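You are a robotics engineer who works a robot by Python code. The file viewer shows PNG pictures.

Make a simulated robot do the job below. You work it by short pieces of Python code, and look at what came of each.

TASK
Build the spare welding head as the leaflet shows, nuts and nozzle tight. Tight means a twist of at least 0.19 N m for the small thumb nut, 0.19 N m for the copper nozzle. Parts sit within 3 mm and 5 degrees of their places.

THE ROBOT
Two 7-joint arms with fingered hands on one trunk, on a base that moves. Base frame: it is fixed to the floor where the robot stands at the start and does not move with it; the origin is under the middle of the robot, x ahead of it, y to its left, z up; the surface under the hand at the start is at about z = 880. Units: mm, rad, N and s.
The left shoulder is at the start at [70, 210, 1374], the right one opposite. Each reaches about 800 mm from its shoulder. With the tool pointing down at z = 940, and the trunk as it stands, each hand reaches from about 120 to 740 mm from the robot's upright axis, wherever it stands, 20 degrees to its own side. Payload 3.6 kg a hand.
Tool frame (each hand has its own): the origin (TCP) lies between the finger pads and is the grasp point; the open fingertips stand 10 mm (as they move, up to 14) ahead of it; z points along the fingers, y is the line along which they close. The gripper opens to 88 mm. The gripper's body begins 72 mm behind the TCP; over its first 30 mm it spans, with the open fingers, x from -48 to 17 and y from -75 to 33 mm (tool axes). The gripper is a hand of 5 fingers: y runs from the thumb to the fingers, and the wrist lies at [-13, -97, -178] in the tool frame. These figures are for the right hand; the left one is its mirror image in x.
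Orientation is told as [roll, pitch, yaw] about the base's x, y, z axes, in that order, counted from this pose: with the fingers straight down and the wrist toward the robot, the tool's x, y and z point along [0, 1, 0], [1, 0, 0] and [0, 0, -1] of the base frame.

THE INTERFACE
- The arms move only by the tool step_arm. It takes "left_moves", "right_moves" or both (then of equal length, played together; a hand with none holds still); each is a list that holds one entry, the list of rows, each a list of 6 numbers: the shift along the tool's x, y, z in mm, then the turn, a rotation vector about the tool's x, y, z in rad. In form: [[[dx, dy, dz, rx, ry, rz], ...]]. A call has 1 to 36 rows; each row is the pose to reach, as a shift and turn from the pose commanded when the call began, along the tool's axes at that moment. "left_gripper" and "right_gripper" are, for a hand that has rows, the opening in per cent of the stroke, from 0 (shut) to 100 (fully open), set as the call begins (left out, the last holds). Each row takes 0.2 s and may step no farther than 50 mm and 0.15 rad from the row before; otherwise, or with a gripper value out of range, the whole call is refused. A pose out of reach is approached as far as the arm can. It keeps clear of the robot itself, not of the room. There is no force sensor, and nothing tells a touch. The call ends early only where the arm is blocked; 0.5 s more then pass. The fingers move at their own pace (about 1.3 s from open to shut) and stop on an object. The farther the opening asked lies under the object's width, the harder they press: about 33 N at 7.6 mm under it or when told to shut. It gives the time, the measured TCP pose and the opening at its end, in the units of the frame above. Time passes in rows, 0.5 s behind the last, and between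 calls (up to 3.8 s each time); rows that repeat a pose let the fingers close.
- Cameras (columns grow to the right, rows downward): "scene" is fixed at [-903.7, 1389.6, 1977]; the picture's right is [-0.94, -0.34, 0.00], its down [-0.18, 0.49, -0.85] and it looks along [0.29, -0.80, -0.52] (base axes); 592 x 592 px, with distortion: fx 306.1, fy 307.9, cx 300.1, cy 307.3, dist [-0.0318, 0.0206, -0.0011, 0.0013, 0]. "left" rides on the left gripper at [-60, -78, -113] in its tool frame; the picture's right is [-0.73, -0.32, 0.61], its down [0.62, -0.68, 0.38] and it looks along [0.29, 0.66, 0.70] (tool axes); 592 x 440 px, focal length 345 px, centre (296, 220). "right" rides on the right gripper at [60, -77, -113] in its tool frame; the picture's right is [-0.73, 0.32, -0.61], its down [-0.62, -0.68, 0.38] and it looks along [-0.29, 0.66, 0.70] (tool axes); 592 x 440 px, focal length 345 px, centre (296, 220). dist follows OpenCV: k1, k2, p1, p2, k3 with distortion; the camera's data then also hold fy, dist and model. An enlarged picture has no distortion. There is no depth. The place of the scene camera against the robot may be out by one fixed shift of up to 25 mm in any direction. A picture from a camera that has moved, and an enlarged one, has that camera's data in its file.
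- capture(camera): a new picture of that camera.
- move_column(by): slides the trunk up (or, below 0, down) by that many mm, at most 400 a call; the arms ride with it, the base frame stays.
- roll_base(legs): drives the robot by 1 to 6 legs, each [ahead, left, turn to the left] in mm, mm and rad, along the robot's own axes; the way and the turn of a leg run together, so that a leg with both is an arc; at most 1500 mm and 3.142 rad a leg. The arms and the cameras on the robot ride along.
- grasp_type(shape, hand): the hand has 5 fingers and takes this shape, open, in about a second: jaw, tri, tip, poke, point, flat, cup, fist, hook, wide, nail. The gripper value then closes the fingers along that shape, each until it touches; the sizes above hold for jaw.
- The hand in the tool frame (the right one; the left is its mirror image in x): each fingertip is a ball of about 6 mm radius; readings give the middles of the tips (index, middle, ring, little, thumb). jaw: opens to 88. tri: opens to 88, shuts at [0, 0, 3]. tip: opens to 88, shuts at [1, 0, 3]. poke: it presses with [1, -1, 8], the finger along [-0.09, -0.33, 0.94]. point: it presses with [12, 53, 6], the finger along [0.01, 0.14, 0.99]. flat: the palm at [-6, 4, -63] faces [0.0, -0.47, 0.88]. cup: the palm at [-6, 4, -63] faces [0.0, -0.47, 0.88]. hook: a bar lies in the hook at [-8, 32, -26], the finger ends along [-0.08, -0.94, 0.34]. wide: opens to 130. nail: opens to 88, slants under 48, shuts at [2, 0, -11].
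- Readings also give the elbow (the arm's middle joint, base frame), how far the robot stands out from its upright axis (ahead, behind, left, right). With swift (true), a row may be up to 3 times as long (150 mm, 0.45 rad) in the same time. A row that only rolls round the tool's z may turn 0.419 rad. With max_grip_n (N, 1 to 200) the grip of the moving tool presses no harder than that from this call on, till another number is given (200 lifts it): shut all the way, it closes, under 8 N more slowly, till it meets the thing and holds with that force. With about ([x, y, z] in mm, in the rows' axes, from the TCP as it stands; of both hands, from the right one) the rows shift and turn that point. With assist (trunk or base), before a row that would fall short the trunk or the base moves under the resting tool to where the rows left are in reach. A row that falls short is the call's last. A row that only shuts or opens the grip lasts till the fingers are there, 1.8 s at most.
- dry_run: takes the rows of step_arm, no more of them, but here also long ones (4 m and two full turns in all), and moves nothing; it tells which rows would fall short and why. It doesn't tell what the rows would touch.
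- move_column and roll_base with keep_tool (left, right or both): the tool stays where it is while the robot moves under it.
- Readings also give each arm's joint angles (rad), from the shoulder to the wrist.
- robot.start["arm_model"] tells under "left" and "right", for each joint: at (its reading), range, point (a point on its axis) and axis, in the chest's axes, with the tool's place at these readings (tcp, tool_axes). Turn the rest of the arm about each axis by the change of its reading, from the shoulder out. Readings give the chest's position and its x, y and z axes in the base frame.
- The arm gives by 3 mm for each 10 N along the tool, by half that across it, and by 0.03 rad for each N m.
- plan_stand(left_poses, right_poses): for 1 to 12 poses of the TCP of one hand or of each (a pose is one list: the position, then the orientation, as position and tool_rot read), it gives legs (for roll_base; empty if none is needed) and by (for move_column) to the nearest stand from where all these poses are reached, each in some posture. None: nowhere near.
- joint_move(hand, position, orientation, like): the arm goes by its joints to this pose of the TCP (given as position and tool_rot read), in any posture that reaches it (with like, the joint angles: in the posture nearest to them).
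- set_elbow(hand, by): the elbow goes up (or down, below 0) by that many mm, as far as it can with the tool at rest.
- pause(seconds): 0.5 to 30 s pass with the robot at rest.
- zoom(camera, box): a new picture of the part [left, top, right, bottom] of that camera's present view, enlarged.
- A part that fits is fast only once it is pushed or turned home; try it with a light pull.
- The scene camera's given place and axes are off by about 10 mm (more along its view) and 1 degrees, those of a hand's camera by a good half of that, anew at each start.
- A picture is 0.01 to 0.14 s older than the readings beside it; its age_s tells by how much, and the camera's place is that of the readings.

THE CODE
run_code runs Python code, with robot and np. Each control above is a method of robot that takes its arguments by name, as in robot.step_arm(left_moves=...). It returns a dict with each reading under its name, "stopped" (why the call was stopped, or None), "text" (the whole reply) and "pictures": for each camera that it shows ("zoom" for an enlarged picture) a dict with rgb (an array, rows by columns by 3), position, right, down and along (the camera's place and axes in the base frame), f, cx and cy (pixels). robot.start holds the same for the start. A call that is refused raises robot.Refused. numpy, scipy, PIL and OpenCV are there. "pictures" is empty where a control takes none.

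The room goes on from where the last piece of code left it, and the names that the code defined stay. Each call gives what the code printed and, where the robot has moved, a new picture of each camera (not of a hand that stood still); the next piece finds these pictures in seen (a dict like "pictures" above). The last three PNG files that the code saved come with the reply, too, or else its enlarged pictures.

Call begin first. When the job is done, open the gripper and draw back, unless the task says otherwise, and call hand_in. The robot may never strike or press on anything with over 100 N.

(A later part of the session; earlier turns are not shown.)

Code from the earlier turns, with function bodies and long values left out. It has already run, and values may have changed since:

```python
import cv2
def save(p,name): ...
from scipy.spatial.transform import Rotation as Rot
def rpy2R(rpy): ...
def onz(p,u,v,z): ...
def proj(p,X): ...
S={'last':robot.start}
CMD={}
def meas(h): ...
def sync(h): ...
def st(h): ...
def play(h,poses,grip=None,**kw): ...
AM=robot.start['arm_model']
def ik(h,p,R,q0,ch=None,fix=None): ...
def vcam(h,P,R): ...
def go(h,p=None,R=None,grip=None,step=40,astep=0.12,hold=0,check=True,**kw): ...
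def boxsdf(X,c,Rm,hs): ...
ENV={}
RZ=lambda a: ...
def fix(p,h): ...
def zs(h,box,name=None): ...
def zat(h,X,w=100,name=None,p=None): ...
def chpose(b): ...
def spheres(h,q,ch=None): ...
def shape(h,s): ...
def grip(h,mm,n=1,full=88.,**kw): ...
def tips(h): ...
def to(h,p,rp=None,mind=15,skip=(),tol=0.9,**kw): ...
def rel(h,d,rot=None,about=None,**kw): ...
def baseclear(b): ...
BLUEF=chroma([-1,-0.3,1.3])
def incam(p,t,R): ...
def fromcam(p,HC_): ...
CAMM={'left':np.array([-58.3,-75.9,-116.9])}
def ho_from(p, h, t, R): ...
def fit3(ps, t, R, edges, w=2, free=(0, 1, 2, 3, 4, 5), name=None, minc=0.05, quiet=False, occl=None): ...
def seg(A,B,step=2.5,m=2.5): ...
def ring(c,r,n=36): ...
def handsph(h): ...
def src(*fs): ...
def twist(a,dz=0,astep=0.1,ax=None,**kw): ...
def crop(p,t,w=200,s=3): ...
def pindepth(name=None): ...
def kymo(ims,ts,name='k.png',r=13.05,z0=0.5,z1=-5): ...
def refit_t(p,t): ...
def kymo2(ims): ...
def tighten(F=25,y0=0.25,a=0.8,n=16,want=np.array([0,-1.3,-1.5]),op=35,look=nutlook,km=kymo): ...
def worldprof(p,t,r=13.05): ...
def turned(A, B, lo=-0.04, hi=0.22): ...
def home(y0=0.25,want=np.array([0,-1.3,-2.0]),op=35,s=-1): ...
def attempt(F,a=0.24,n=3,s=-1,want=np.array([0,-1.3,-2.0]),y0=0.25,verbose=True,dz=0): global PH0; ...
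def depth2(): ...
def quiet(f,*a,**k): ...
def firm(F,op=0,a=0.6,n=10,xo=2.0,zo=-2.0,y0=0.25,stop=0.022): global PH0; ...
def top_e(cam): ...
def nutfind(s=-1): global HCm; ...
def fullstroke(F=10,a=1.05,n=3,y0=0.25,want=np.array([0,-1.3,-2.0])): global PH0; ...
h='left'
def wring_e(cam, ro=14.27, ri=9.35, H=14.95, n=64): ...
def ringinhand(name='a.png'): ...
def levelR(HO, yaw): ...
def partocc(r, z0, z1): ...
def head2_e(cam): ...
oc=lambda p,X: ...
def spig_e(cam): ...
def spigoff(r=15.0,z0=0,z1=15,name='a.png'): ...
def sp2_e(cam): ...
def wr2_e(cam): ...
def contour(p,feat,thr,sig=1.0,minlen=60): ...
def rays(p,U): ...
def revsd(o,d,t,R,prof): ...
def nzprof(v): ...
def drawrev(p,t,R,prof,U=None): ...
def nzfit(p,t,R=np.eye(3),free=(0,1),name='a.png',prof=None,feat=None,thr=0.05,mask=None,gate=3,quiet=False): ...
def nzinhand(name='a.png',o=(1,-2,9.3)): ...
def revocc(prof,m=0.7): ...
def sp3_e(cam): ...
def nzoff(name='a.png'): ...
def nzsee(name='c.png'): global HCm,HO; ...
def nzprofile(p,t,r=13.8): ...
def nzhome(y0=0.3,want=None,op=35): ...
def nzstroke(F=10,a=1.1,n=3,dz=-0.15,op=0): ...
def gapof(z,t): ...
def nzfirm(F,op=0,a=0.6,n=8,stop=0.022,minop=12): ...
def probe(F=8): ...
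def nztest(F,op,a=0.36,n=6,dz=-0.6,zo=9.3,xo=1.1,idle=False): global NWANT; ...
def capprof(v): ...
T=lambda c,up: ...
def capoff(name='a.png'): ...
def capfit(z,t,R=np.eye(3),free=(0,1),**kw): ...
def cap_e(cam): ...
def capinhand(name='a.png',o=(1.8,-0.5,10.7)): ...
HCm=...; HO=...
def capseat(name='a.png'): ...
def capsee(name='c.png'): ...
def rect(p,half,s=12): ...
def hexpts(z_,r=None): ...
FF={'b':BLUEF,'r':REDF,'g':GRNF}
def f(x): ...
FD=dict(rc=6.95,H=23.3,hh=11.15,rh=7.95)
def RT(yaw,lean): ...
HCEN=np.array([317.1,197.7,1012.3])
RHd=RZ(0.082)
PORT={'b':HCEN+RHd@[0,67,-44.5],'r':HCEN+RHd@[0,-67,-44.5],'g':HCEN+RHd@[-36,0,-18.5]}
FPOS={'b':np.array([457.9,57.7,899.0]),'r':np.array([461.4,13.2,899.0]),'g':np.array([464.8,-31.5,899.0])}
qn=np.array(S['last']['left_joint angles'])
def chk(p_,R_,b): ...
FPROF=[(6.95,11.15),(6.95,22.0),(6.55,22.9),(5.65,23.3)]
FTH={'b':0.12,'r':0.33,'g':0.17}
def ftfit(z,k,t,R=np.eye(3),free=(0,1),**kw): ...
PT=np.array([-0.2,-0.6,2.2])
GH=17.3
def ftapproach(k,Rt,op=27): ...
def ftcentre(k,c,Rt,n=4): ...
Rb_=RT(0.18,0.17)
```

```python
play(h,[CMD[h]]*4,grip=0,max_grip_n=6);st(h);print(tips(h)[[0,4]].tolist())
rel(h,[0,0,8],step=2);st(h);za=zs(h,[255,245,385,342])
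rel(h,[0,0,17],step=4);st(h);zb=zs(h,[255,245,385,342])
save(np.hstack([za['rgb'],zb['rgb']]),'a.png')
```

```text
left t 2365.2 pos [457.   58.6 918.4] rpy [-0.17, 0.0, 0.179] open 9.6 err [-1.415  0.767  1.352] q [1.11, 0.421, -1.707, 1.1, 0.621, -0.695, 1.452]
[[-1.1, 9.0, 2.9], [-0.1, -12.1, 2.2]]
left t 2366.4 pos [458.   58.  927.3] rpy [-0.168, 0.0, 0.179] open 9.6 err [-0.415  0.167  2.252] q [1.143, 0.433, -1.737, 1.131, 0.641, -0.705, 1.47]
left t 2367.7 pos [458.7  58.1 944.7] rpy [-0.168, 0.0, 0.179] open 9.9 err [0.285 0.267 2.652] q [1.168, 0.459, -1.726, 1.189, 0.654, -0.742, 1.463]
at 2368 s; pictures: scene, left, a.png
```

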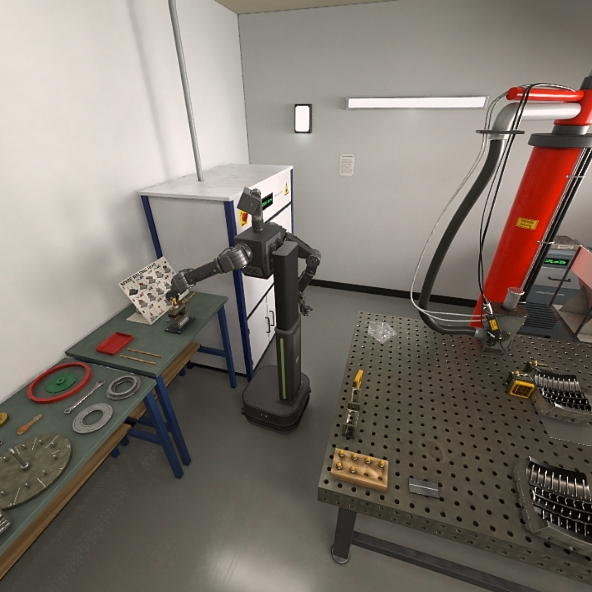

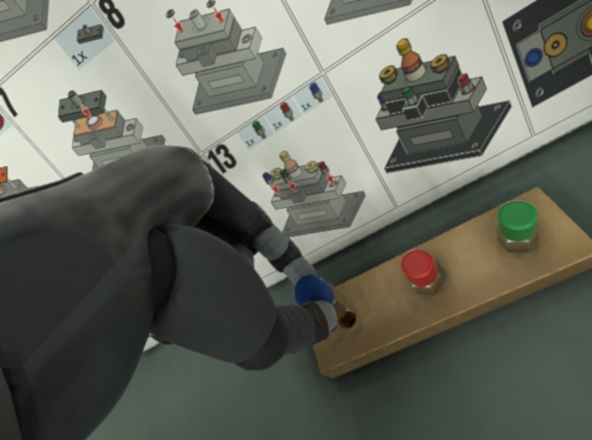

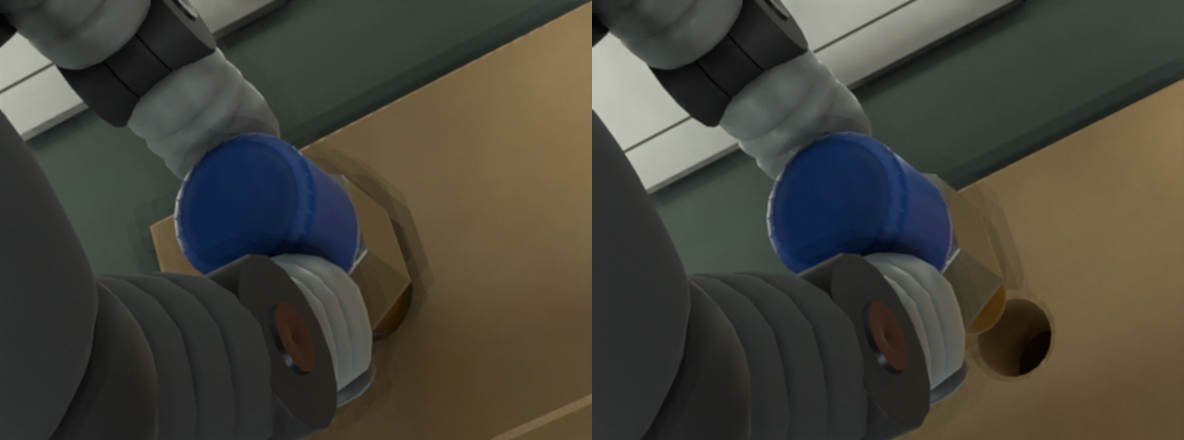

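```python
IC=zs(h,[235,72,335,146]);save(rect(IC,(17,9),30),'b.png')
def ft_e(k):
    def E_(cam):
        u=cam[:2]/np.linalg.norm(cam[:2]);E=[];F=FF[k];rc,H,hh,rh=FD['rc'],FD['H'],FD['hh'],FD['rh']
        P,T=ring((0,0,H-0.55),rc-0.3,60);kk=(P[:,:2]@u)<-1.0;E.append((P[kk],T[kk],F,1))
        P,T=ring((0,0,hh+0.1),rc,60);kk=(P[:,:2]@u)>2;E.append((P[kk],T[kk],F,0.6))
        al=np.arccos(rc/np.linalg.norm(cam[:2]))
        for s in (1,-1):
            d=RZ(s*al)@np.r_[u,0];E.append(seg(d*rc+[0,0,hh+1],d*rc+[0,0,H-1.5],0.7,0)+(F,1))
        V=hexpts(0);vis=[((V[i]+V[(i+1)%6])/2)@(cam-(V[i]+V[(i+1)%6])/2)>0 for i in range(6)]
        for i in range(6):
            if vis[i]: E.append(seg(V[i]+[0,0,0.1],V[(i+1)%6]+[0,0,0.1],0.5,0.6)+(None,1))
            if vis[i] or vis[i-1]: E.append(seg(V[i],V[i]+[0,0,hh],0.7,0.8)+(None,1))
        return E
    return E_
THUMB=np.array([[255,305],[277,305],[297,303.5],[310,299.5],[322,299.5],[330,303],[335.5,309],[338,320],[339,332],[325,345],[255,360]],np.float32)
def thumbocc(p,X):
    uv=proj(fix(vcam('left',p['tcp'],p['R']),'left'),X) if False else None
    q=proj(p,X);b=p['box'];U=np.c_[b[0]+q[:,0]*(b[2]-b[0])/592,b[1]+q[:,1]*(b[3]-b[1])/440]
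    return np.array([cv2.pointPolygonTest(THUMB,(float(a),float(c_)),True)>=-0.5 for a,c_ in U])
print(zb.keys());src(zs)
za['box']=zb['box']=[255,245,385,342]
for z in (za,zb):
    Pc=z['position']-z['R']@CAMM[h];t0=Pc+z['R']@[-0.5,-0.9,2.8]-[0,0,GH]
    t,R=fit3([z],t0,RZ(0.067),ft_e('b'),w=1.2,free=(0,1,5),occl=thumbocc,minc=0.03)
    t,R=fit3([z],t,R,ft_e('b'),w=0.6,free=(0,1,2,3,4,5),occl=thumbocc,minc=0.03,name='a.png');print(ho_from(z,h,t+R@[0,0,GH],R)[0].round(2))
hc=onz(zb,424,337,899);print(hc,[np.linalg.norm(onz(zb,u,v,899)-hc).round(2) for u,v in ((461,334),(424,299),(427,376))])
```

```text
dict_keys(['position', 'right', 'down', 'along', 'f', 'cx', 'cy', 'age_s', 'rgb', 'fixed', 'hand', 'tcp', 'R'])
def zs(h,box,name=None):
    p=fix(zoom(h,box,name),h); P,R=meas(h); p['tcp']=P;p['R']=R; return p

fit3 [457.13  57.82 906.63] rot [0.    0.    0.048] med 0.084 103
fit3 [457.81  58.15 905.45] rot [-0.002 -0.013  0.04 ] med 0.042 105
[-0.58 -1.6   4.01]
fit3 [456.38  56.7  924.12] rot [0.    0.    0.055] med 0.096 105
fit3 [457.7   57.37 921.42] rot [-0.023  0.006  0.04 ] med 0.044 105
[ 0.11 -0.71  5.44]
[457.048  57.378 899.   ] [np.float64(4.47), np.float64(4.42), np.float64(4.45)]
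at 2368 s; pictures: b.png, a.png
```

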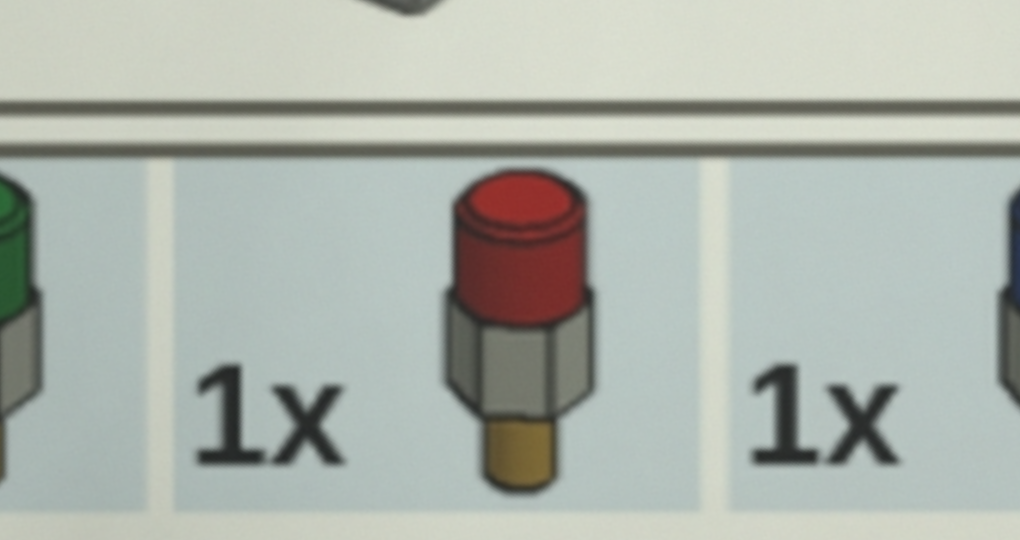

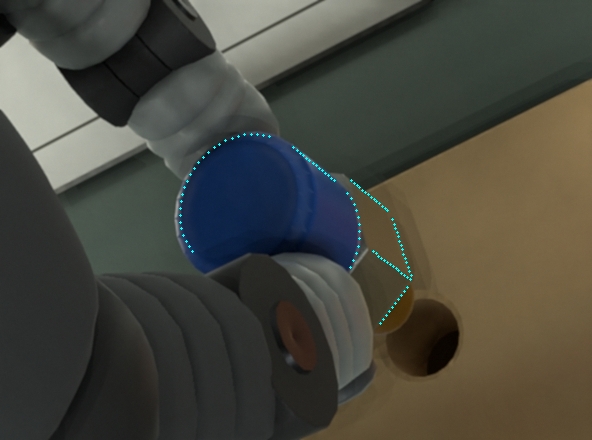

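```python
SL=10.9
_ft_e=ft_e
def ft_e(k,stem=True):
    base_=_ft_e(k)
    def E_(cam):
        E=base_(cam)
        if stem:
            u=cam[:2]/np.linalg.norm(cam[:2]);P,T=ring((0,0,-SL+0.4),3.9,60);kk=(P[:,:2]@u)>1.0
            # keep what the hex does not hide
            s=(0-P[:,2])/(cam[2]-P[:,2]);Q=P+(cam-P)*s[:,None];kk&=np.linalg.norm(Q[:,:2],axis=1)>7.9
            if kk.any(): E.append((P[kk],T[kk],None,1.5))
        return E
    return E_
FT={}
def ftinhand(k,name='c.png',zt=3.2):
    global HO,HCm
    box=[255,245,385,342];z=zs(h,box);z['box']=box;Pc=z['position']-z['R']@CAMM[h]
    if k in FT: R=z['R']@FT[k][1];t=Pc+z['R']@FT[k][0]
    else: R=z['R']@FT['R0'];t=Pc+z['R']@[-0.5,-1.2,zt]-R@[0,0,GH]
    t,R=fit3([z],t,R,ft_e(k),w=1.2,free=(0,1,3,4,5),occl=thumbocc,minc=0.03,quiet=True)
    # slide along the sight line to the known depth of the grip
    g=t+R@[0,0,GH];v=g-z['position'];o=ho_from(z,h,g,R)[0];t=t+v*(zt-o[2])/(z['R'].T@v)[2]
    t,R=fit3([z],t,R,ft_e(k),w=0.6,free=(0,1,3,4,5),occl=thumbocc,minc=0.03,name=name,quiet=True)
    HO=ho_from(z,h,t,R);HCm=incam(z,t,R);FT[k]=HO
    print('grip pt',(HO[0]+HO[1]@[0,0,GH]).round(2),'stem end',(HO[0]+HO[1]@[0,0,-SL]).round(2),'world rot',Rot.from_matrix(R).as_euler('xyz').round(3));return z
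FT['R0']=Rb_.T@RZ(0.05)
ftinhand('b')
to(h,[450,58,1000],Rb_,tol=None,step=20,mind=None)
to(h,[420,90,1125],Rb_,tol=None,step=25,mind=None)
to(h,[400,275,1125],Rb_,tol=None,step=25,mind=10)
to(h,[312,280,1110],Rb_,tol=None,step=25,mind=5)
Pt=PORT['b']+[0,8,SL+32]-Rb_@HO[0]
to(h,Pt,Rb_,tol=None,step=15,mind=None)
ftinhand('b');z=zs(h,[250,200,450,349],'a.png')
```

```text
grip pt [-0.96 -2.28  3.2 ] stem end [ 3.61 -1.65 31.02] world rot [-0.002 -0.023  0.047]
left t 2368.8 pos [ 450.2   59.8 1001.6] rpy [-0.169, 0.003, 0.179] open 9.9 err [0.2 1.8 1.6] q [1.265, 0.555, -1.707, 1.396, 0.705, -0.873, 1.461]
left t 2370.6 pos [ 420.1   91.3 1127.2] rpy [-0.171, 0.002, 0.182] open 9.9 err [0.1 1.3 2.2] q [1.45, 0.778, -1.616, 1.733, 0.881, -1.091, 1.375]
left t 2373.2 pos [ 399.8  278.  1125.5] rpy [-0.173, 0.004, 0.182] open 10.1 err [-0.2  3.   0.5] q [1.477, 1.187, -1.646, 1.688, 1.14, -0.84, 0.911]
left t 2374.7 pos [ 309.8  282.2 1111.6] rpy [-0.173, 0.002, 0.182] open 10.2 err [-2.2  2.2  1.6] q [1.403, 1.442, -1.644, 2.028, 0.99, -0.833, 1.052]
left t 2376.4 pos [ 311.9  274.  1030.6] rpy [-0.173, 0.004, 0.18] open 11.1 err [-1.284 -0.401 -0.385] q [1.218, 1.339, -1.703, 1.918, 0.73, -0.668, 1.25]
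grip pt [-0.64 -1.86  3.2 ] stem end [ 4.08 -2.73 30.99] world rot [-0.007  0.035  0.116]
at 2376 s; pictures: scene, left, c.png, a.png
```

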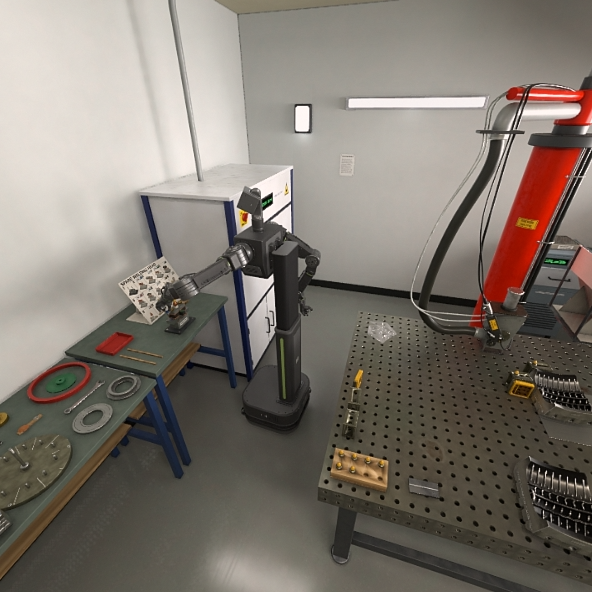

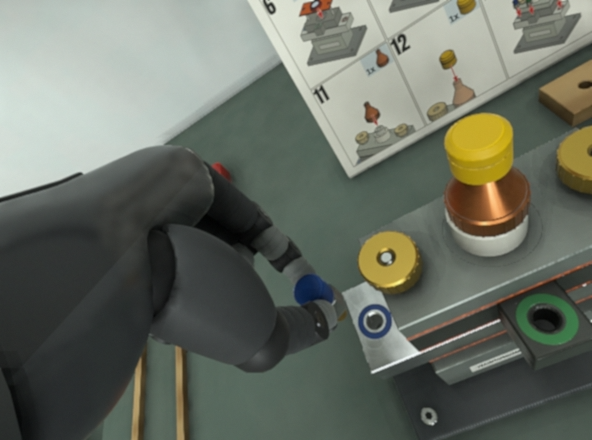

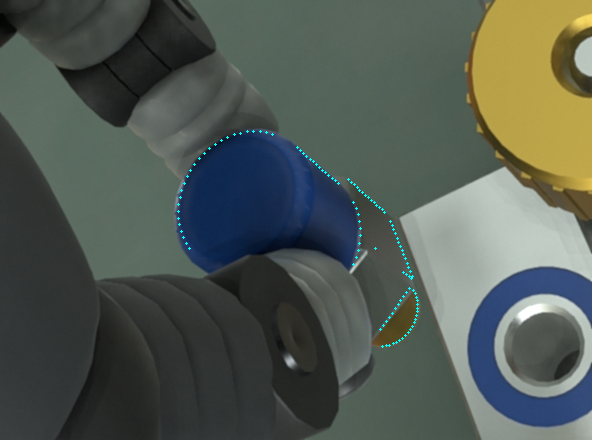

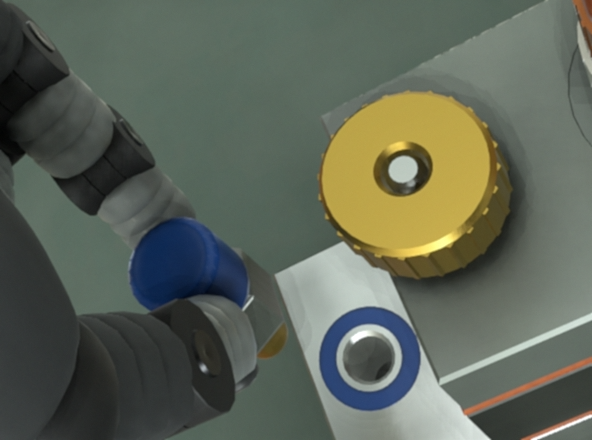

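```python
FULLP=[(3.9,-SL),(3.9,-0.01),(7.95,0),(7.95,11.15),(6.95,11.2),(6.95,23.3)]
def portfit(k,name='a.png',zfree=False):
    P_,R_=meas(h);p0=fix(vcam(h,P_,R_),h);c=proj(p0,PORT[k]);l=int(np.clip(c[0]-50,0,492));t_=int(np.clip(c[1]-37,0,366));box=[l,t_,l+100,t_+74]
    z=zs(h,box);z['box']=box
    oc=lambda p,X:revocc(FULLP,0.5)(p,X)|thumbocc(p,X)|(OCC2(p,X) if OCC2 else False)
    E=lambda cam:[ring((0,0,0),9.65,72)+(FF[k],1),ring((0,0,0),PRI,48)+(FF[k],1)]
    t,R=fit3([z],PORT[k],np.eye(3),E,w=2.0,free=(0,1),occl=oc,minc=0.04,quiet=True)
    t,R=fit3([z],t,R,E,w=1.0,free=(0,1,2) if zfree else (0,1),occl=oc,minc=0.04,name=name,quiet=True)
    tf,Rf=fromcam(z,HCm);d=tf+Rf@[0,0,-SL]-t;print('port',t.round(2),'stem off',d.round(2),'rot',Rot.from_matrix(Rf).as_euler('xyz').round(3));return d,Rf
OCC2=None;PRI=5.95
z=zat(h,PORT['b'],100);tt,_=fit3([z],PORT['b'],np.eye(3),lambda cam:[ring((0,0,0),9.65,72)+(BLUEF,1)],w=2.5,free=(0,1,2))
for r_ in (5.7,5.85,6.0,6.15): fit3([z],tt,np.eye(3),lambda cam:[ring((0,0,0),r_,72)+(BLUEF,1)],w=1,free=(0,1))
zw=zs(h,[330,170,592,365]);fit3([zw],HCEN,RHd,head2_e,w=2,free=(0,1,2),name='b.png',occl=lambda p,X:np.abs(np.linalg.norm(X[:,:2]-HCEN[:2],axis=1)-18)<3)
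d,Rf=portfit('b')
def ftmove(d,Rf,gap,hexyaw=0.082,gain=1.0,fixrot=True,step=3):
    D=RZ(hexyaw)@Rf.T if fixrot else np.eye(3);p0,Ra=CMD[h];e=p0+Ra@(HO[0]+HO[1]@[0,0,-SL])
    Rn=D@Ra;pn=e+[-d[0]*gain,-d[1]*gain,gap-d[2]]-Rn@(HO[0]+HO[1]@[0,0,-SL]);go(h,pn,Rn,check=False,step=step,astep=0.03)
ftmove(d+[0,-1,0],Rf,9,step=4);st(h)
ftinhand('b');d,Rf=portfit('b')
```

```text
fit3 [312.42 265.48 969.26] rot [0. 0. 0.] med 0.019 72
fit3 [311.9  265.05 969.26] rot [0. 0. 0.] med 0.118 40
fit3 [312.06 265.12 969.26] rot [0. 0. 0.] med 0.146 47
fit3 [312.23 265.23 969.26] rot [0. 0. 0.] med 0.28 72
fit3 [312.37 265.38 969.26] rot [0. 0. 0.] med 0.142 72
fit3 [ 317.84  198.77 1013.6 ] rot [0.    0.    0.082] med 0.11 92
port [312.94 265.79 967.8 ] stem off [-2.39  8.36 32.79] rot [-0.007  0.035  0.116]
left t 2378.2 pos [ 314.4  267.8 1009.2] rpy [-0.169, -0.032, 0.15] open 11.1 err [-0.175  1.15   1.922] q [1.148, 1.304, -1.703, 1.89, 0.59, -0.613, 1.333]
grip pt [-0.69 -2.52  3.2 ] stem end [ 3.91 -3.48 31.01] world rot [-0.005  0.001  0.006]
port [311.37 263.59 967.8 ] stem off [-0.26  1.1  10.68] rot [-0.005  0.001  0.006]
at 2378 s; pictures: scene, left, b.png, c.png, a.png
```

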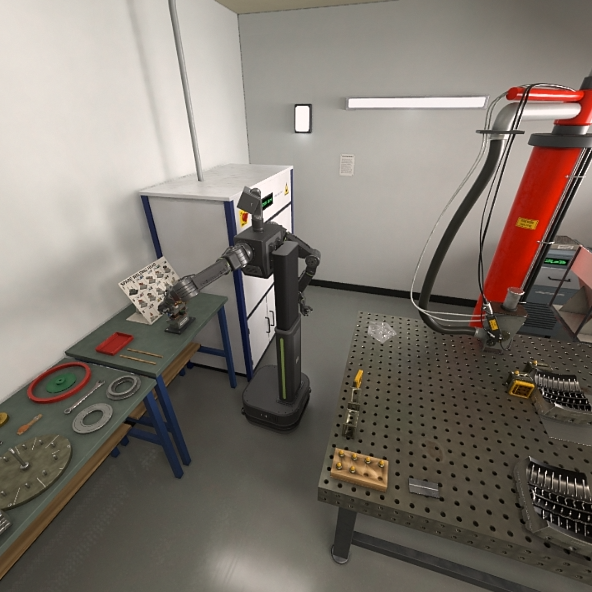

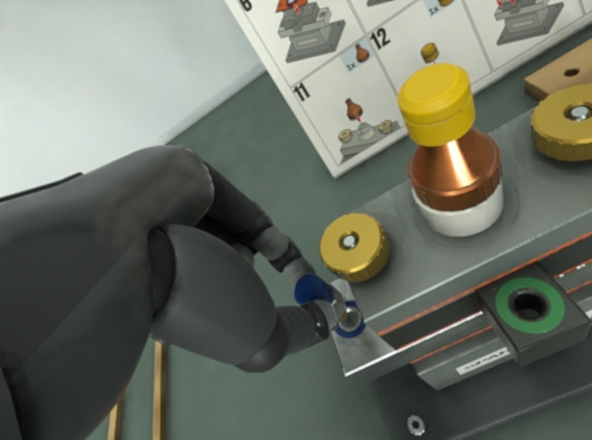

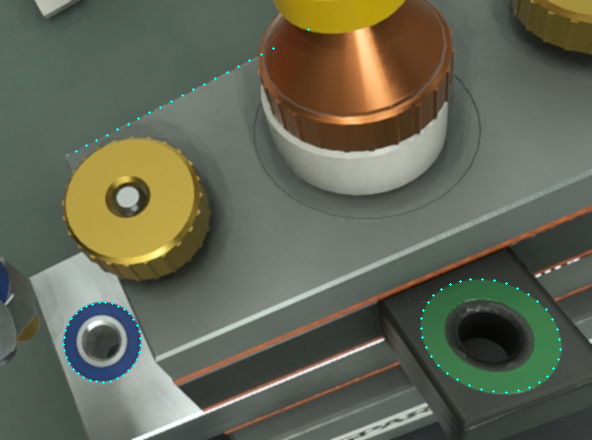

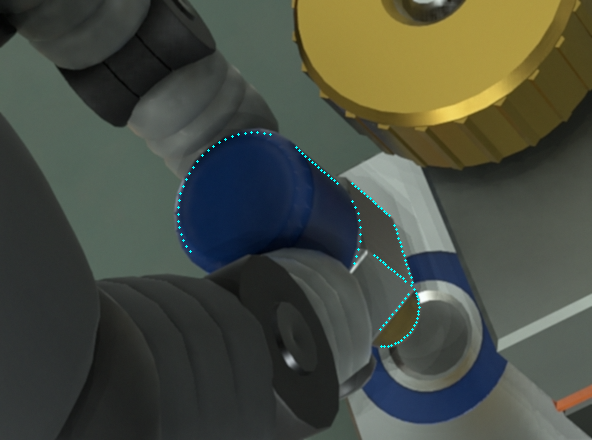

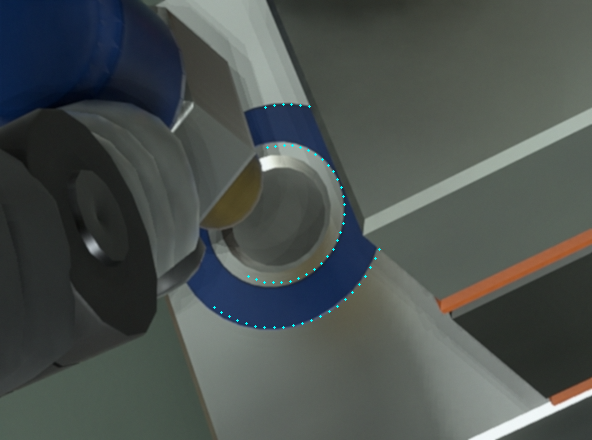

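```python
PRI=6.3
for k in PORT: PORT[k][2]+=0.8
d,Rf=portfit('b')
ftmove(d,Rf,2.0,fixrot=False,step=2);st(h)
ftinhand('b');d,Rf=portfit('b')
```

```text
port [311.12 263.73 968.6 ] stem off [-0.02  0.96  9.88] rot [-0.005  0.001  0.006]
left t 2379.3 pos [ 313.9  267.1 1000.8] rpy [-0.169, -0.032, 0.15] open 11.0 err [-0.693  1.411  1.399] q [1.127, 1.29, -1.702, 1.876, 0.56, -0.604, 1.358]
grip pt [-0.87 -2.51  3.2 ] stem end [ 3.64 -3.43 31.02] world rot [-0.008 -0.001  0.007]
port [312.12 264.45 968.6 ] stem off [-0.13  0.18  0.61] rot [-0.008 -0.001  0.007]
at 2379 s; pictures: scene, left, c.png, a.png
```

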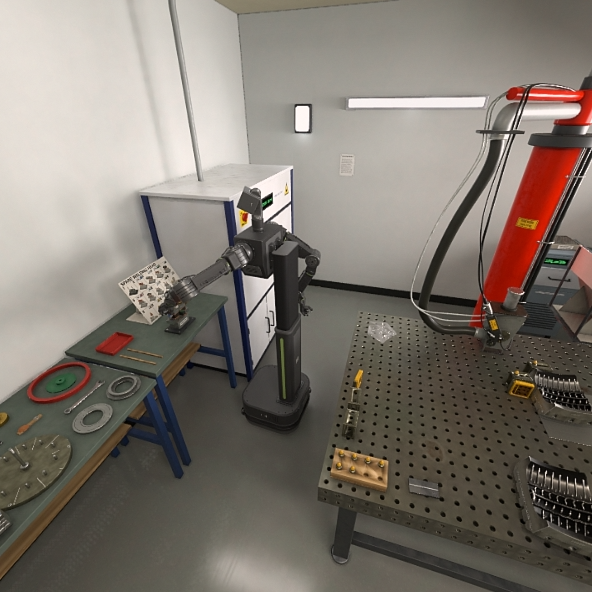

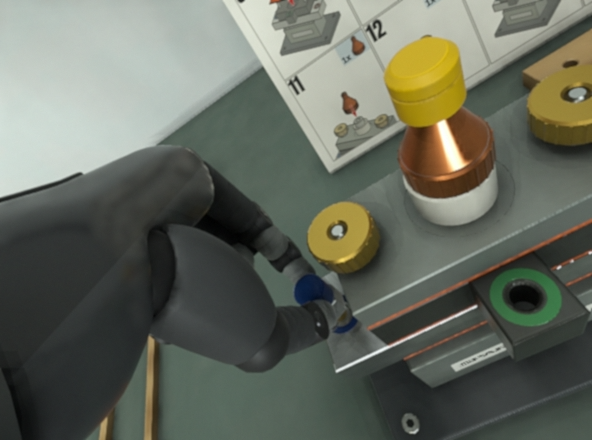

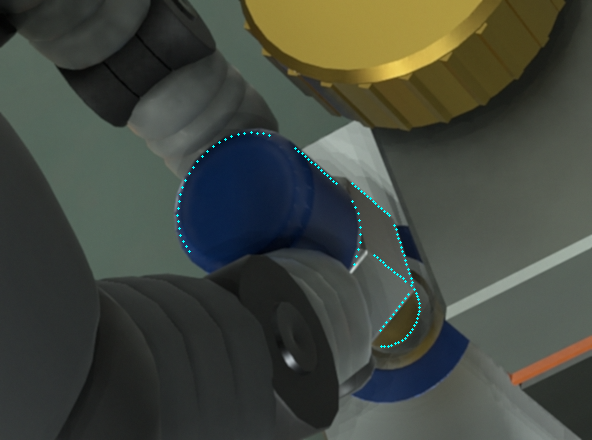

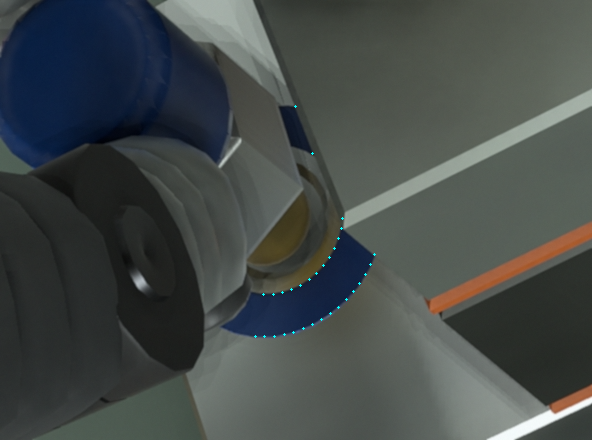

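```python
def ftdown(k,n,step=2):
    for i in range(n):
        e0=(meas(h)[0]-CMD[h][0])[2];rel(h,[0,0,-step],step=1);e=meas(h)[0]-CMD[h][0]
        ftinhand(k);P_,R_=meas(h);zb_=(P_+R_@HO[0])[2]-PORT[k][2];ax=R_@HO[1][:,2]
        print('   z %.1f'%P_[2],'err',e.round(1),'hex over port %.1f'%zb_,'open',S['last']['left_opening'])
        if np.linalg.norm(ax[:2])>0.12 or e[2]>FT['e0']+3: print('stop');return False
    return True
FT['e0']=(meas(h)[0]-CMD[h][0])[2]
ftdown('b',4)
z=zs(h,[270,245,390,334],'a.png')
```

```text
grip pt [-0.84 -3.21  3.25] stem end [ 4.02 -1.78 30.99] world rot [ 0.025 -0.08  -0.092]
   z 999.6 err [-1.7  0.7  2.2] hex over port 10.6 open 5.7
grip pt [-0.97 -3.53  3.17] stem end [ 3.84 -1.69 30.89] world rot [ 0.026 -0.095 -0.102]
   z 999.6 err [-1.3  1.   4.2] hex over port 10.7 open 4.9
grip pt [-1.45 -3.95  3.23] stem end [ 2.87 -1.29 30.97] world rot [ 0.026 -0.128 -0.137]
   z 999.5 err [-1.3  0.9  6.1] hex over port 10.7 open 5.0
stop
at 2382 s; pictures: scene, left, c.png, a.png
```

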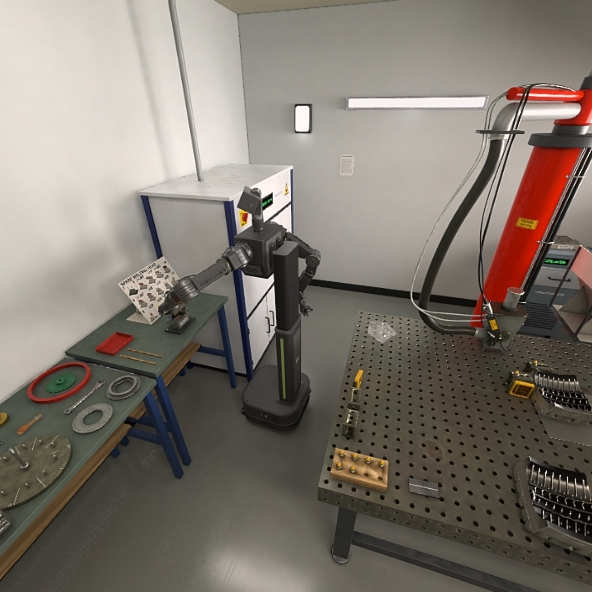

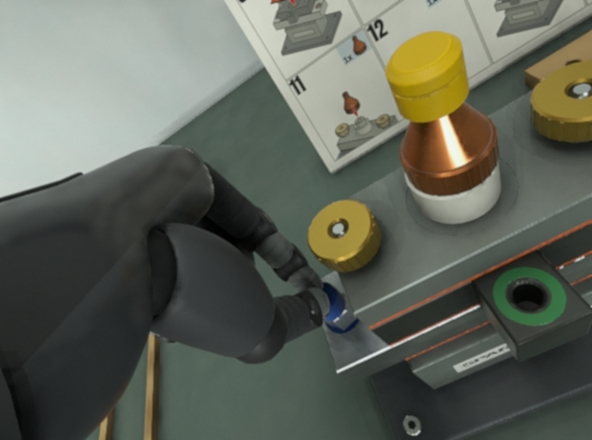

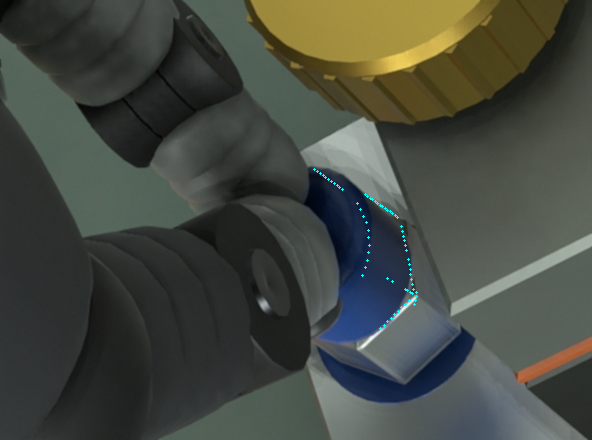

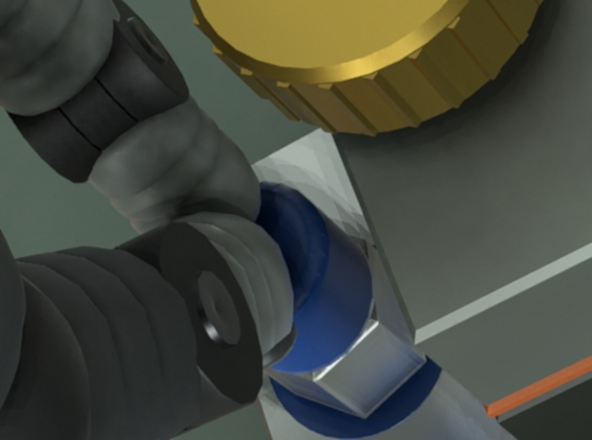

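```python
rel(h,[0,0,8],step=2);grip(h,24,n=3,max_grip_n=200)
rel(h,[0,4,18],step=5);st(h)
def ftseat(k,name='a.png',yaw0=0.05):
    P_,R_=meas(h);p0=fix(vcam(h,P_,R_),h);c=proj(p0,PORT[k]+[0,0,8]);l=int(np.clip(c[0]-50,0,492));t_=int(np.clip(c[1]-37,0,366));box=[l,t_,l+100,t_+74]
    z=zs(h,box);z['box']=box;save(z['rgb'],'r.png')
    t,_=ftfit(z,k,PORT[k],name=None,quiet=True,gate=3)
    t,R=fit3([z],t,RZ(yaw0),ft_e(k,False),w=1.0,free=(0,1,5),minc=0.03,quiet=True)
    t,R=fit3([z],t,R,ft_e(k,False),w=0.6,free=(0,1,3,4,5),minc=0.03,quiet=True,name='c.png')
    def oc(p,X):
        d=X-p['position'];d/=np.linalg.norm(d,axis=1)[:,None];return revsd(p['position'],d,t,R,FULLP[2:])[0]<0.3
    tp,_=fit3([z],t,np.eye(3),lambda cam:[ring((0,0,0),9.65,72)+(FF[k],1)],w=1.3,free=(0,1),occl=oc,minc=0.05,name=name,quiet=True)
    d=t-tp;v=t-z['position'];s=-(d[:2]@v[:2])/(v[:2]@v[:2]);print('hex bottom against the port ring',(d+s*v).round(2),'rot',Rot.from_matrix(R).as_euler('xyz').round(3));return t,R
ftseat('b')
```

```text
left t 2385.6 pos [ 312.7  271.3 1018.9] rpy [-0.168, -0.031, 0.149] open 22.4 err [-1.893  1.611 -0.501] q [1.161, 1.325, -1.686, 1.911, 0.632, -0.627, 1.295]
hex bottom against the port ring [ 0.01 -0.01 -0.59] rot [-0.038  0.041 -0.139]
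at 2386 s; pictures: scene, left, r.png, c.png, a.png
```

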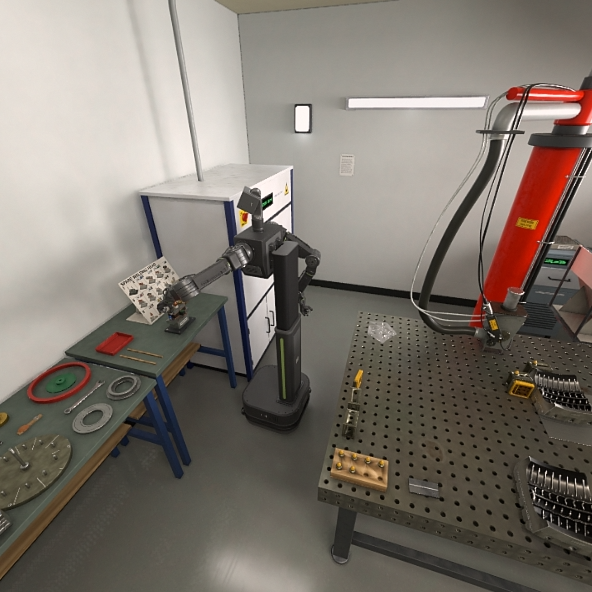

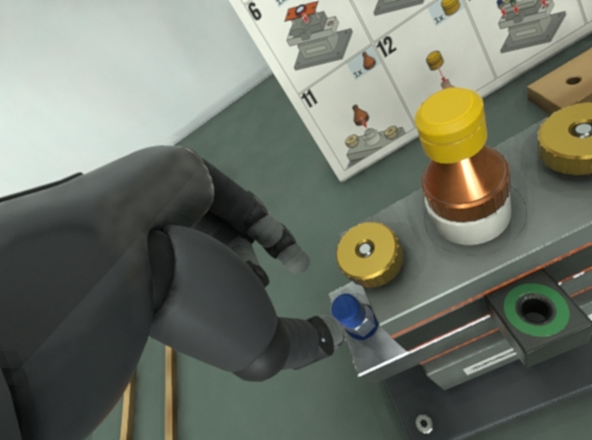

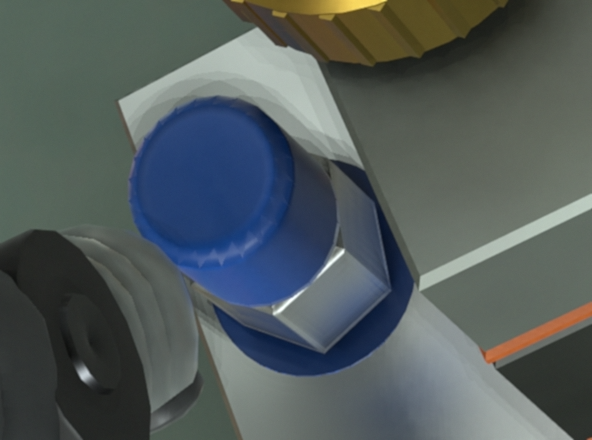

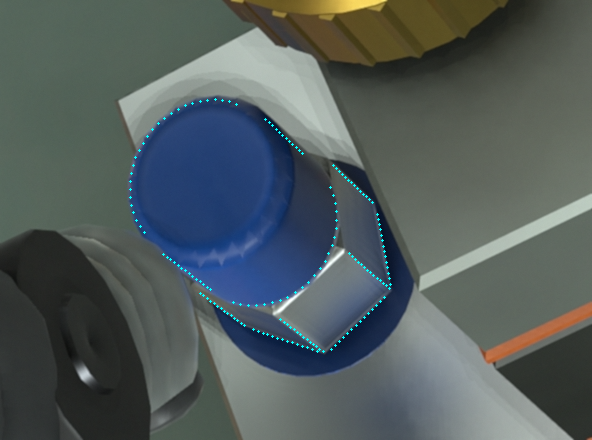

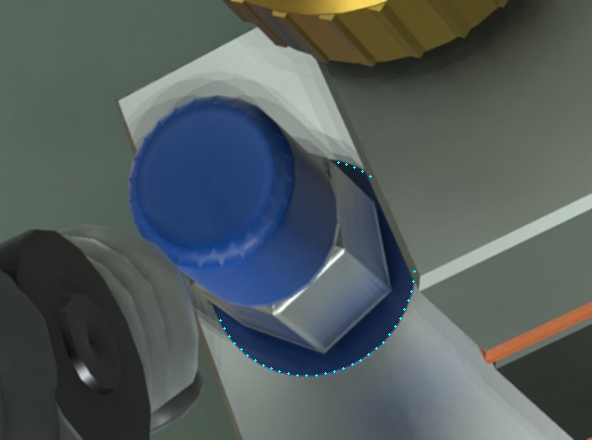

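```python
def ftyaw(k,yaw0,name='c.png',box=None):
    P_,R_=meas(h);p0=fix(vcam(h,P_,R_),h);c=proj(p0,PORT[k]+[0,0,8]);l=int(np.clip(c[0]-50,0,492));t_=int(np.clip(c[1]-37,0,366));box=[l,t_,l+100,t_+74]
    z=zs(h,box);z['box']=box;t,_=ftfit(z,k,PORT[k],name=None,quiet=True,gate=3)
    def E(cam):
        V=hexpts(0);vis=[((V[i]+V[(i+1)%6])/2)@(cam-(V[i]+V[(i+1)%6])/2)>0 for i in range(6)];E=[]
        for i in range(6):
            if vis[i]: E.append(seg(V[i]+[0,0,0.1],V[(i+1)%6]+[0,0,0.1],0.4,0.6)+(None,1))
            if vis[i] or vis[i-1]: E.append(seg(V[i],V[i]+[0,0,11],0.6,0.8)+(None,1))
        return E
    t,R=fit3([z],t,RZ(yaw0),E,w=1.0,free=(0,1,5),minc=0.03,quiet=True);t,R=fit3([z],t,R,E,w=0.5,free=(0,1,5),minc=0.03,name=name);return Rot.from_matrix(R).as_euler('xyz')[2]
yb=ftyaw('b',-0.14)
Rt=RT(0.05,0.17);T=lambda c,up:c+[0,0,GH+up]-Rt@PT
to(h,T(PORT['b']+[0.4,0,0],14),Rt,tol=None,step=5,mind=None)
go(h,T(PORT['b']+[0.4,0,0],0),Rt,step=3,check=False);st(h)
c=ftcentre('b',PORT['b'],Rt)
```

```text
fit3 [311.59 263.07 968.6 ] rot [ 0.     0.    -0.139] med 0.069 115
left t 2386.8 pos [ 311.8  266.1 1003.1] rpy [-0.178, -0.005, 0.053] open 22.4 err [-0.783  1.027  1.066] q [1.258, 1.302, -1.82, 1.857, 0.735, -0.524, 1.162]
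left t 2388.2 pos [310.7 265.2 989.5] rpy [-0.18, -0.003, 0.055] open 22.4 err [-1.883  0.127  1.466] q [1.216, 1.278, -1.817, 1.824, 0.688, -0.499, 1.203]
in tool [-0.04  0.63  1.92] [0.45 1.23 2.93]
in tool [-0.18  0.67  2.02] [0.29 1.23 2.95]
in tool [ 0.71 -0.1   3.81] [ 0.32 -0.56  3.05]
in tool [-1.23 -1.58  1.31] [-0.61 -0.84  2.6 ]
left t 2389.6 pos [313.2 266.6 986.8] rpy [-0.176, -0.005, 0.053] open 22.4 err [-1.644  0.693  0.043] q [1.216, 1.272, -1.817, 1.815, 0.691, -0.494, 1.197]
at 2390 s; pictures: scene, left, c.png, a.png
```

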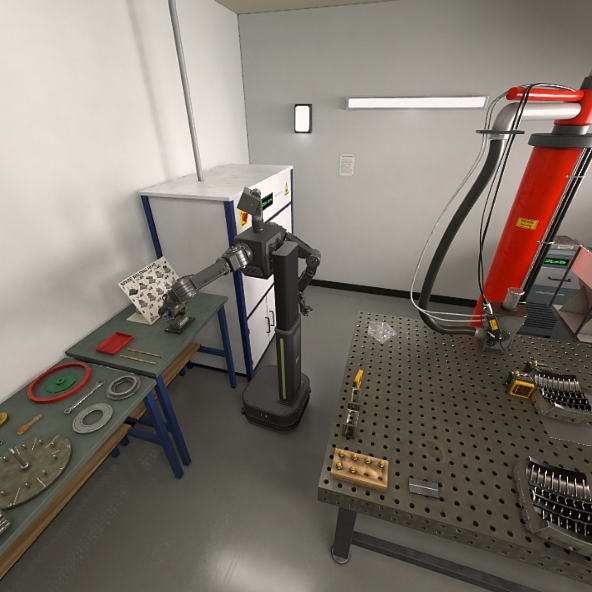

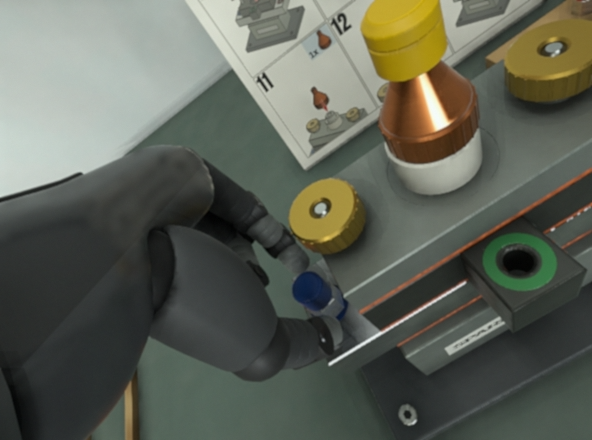

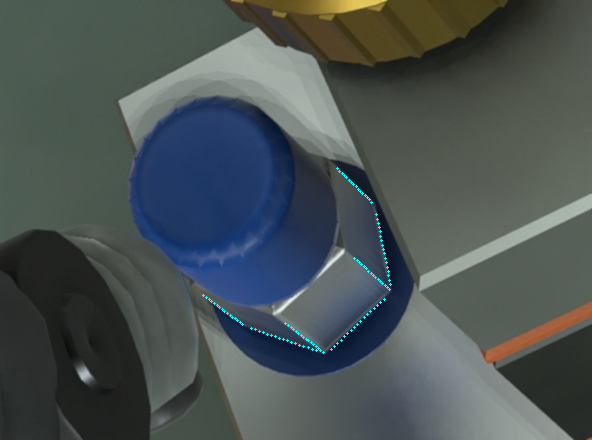

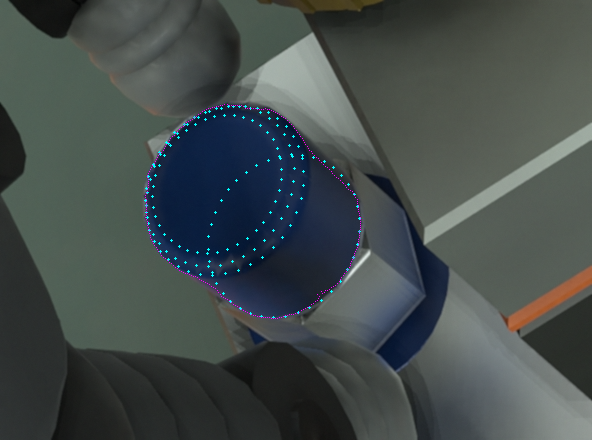

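```python
def pull(F=2.5,up=4.5,box=[270,240,390,329]):
    play(h,[CMD[h]]*4,grip=0,max_grip_n=F);st(h);za=zs(h,box)
    for i in range(3):
        rel(h,[0,0,up/3],step=1);print((meas(h)[0]-CMD[h][0]).round(1),meas(h)[0].round(1),S['last']['left_opening'])
    zb=zs(h,box);save(np.hstack([za['rgb'],zb['rgb']]),'a.png')
pull()
```

```text
left t 2391.2 pos [314.9 267.  988.1] rpy [-0.177, -0.005, 0.053] open 9.1 err [0.056 1.093 1.343] q [1.216, 1.271, -1.817, 1.813, 0.689, -0.494, 1.199]
[-0.6  1.1  0.7] [314.2 267.  989. ] 9.0
[-1.7 -0.1 -1.3] [313.1 265.8 988.5] 9.4
[-0.3  1.4 -0.9] [314.5 267.3 990.4] 9.4
at 2393 s; pictures: scene, left, a.png
```

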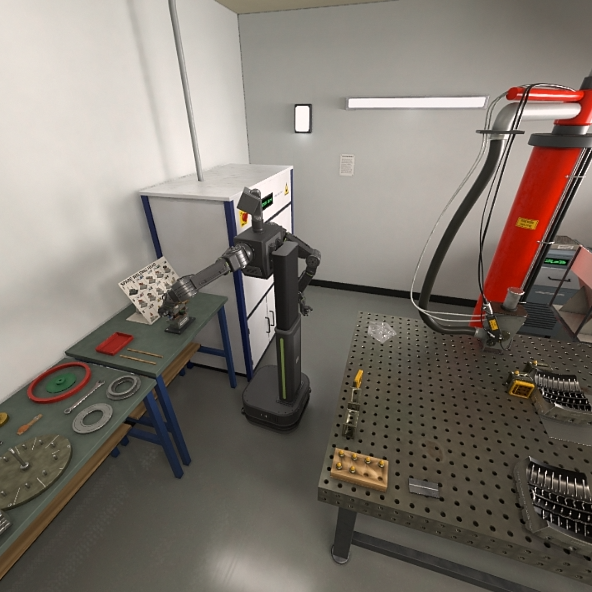

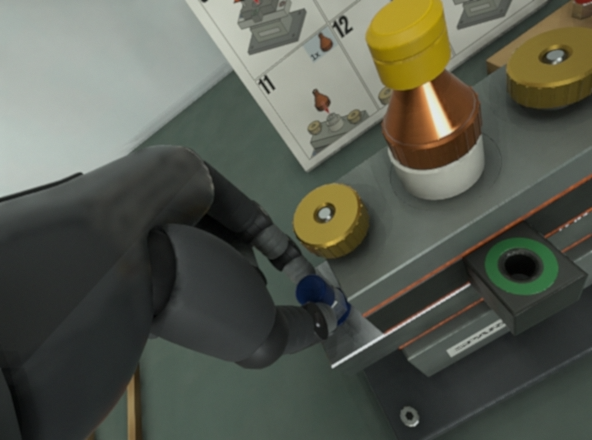

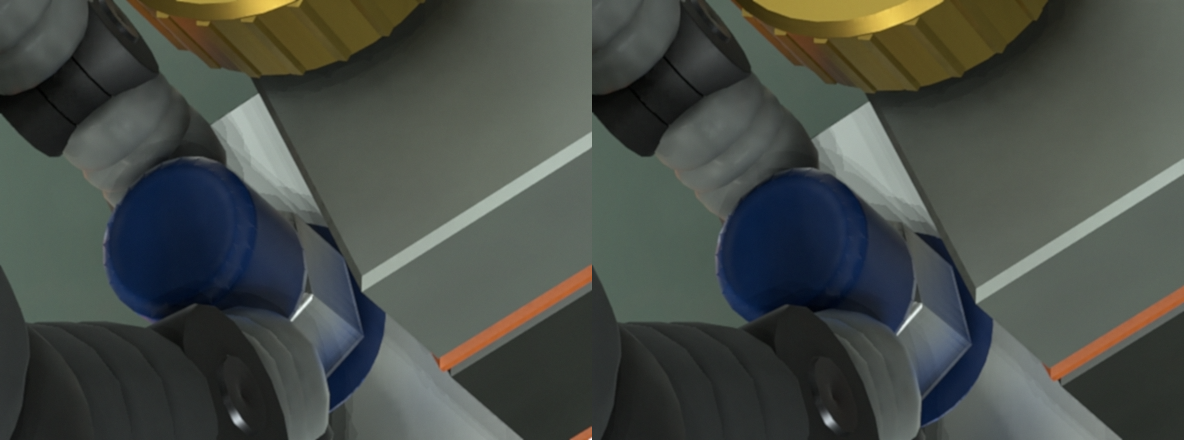

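```python
rel(h,[0,0,-3.5],step=1)
play(h,[CMD[h]]*2,grip=0,max_grip_n=4)
ax=CMD[h][0]+CMD[h][1]@PT
twist(0.22,ax=ax,astep=0.05);st(h);print(tips(h)[[0,4]].tolist())
grip(h,24,n=3,max_grip_n=200)
rel(h,[0,1,15],step=4);rel(h,[0,4,15],step=5);st(h)
y1=ftyaw('b',0.05,'b.png');y2=ftyaw('b',-0.14)
```

```text
left t 2396.6 pos [313.  267.4 989.5] rpy [-0.178, -0.002, 0.271] open 8.6 err [-1.699  1.383  1.743] q [1.14, 1.258, -1.728, 1.873, 0.522, -0.688, 1.513]
[[-0.9, 10.6, 4.1], [0.2, -11.6, 3.2]]
left t 2400.6 pos [ 313.   271.9 1020. ] rpy [-0.178, -0.002, 0.271] open 22.4 err [-1.699  0.883  2.243] q [1.192, 1.312, -1.705, 1.927, 0.62, -0.723, 1.426]
fit3 [311.46 264.27 968.6 ] rot [ 0.     0.    -0.137] med 0.053 115
fit3 [311.47 264.27 968.6 ] rot [ 0.     0.    -0.138] med 0.053 114
at 2401 s; pictures: scene, left, b.png, c.png
```

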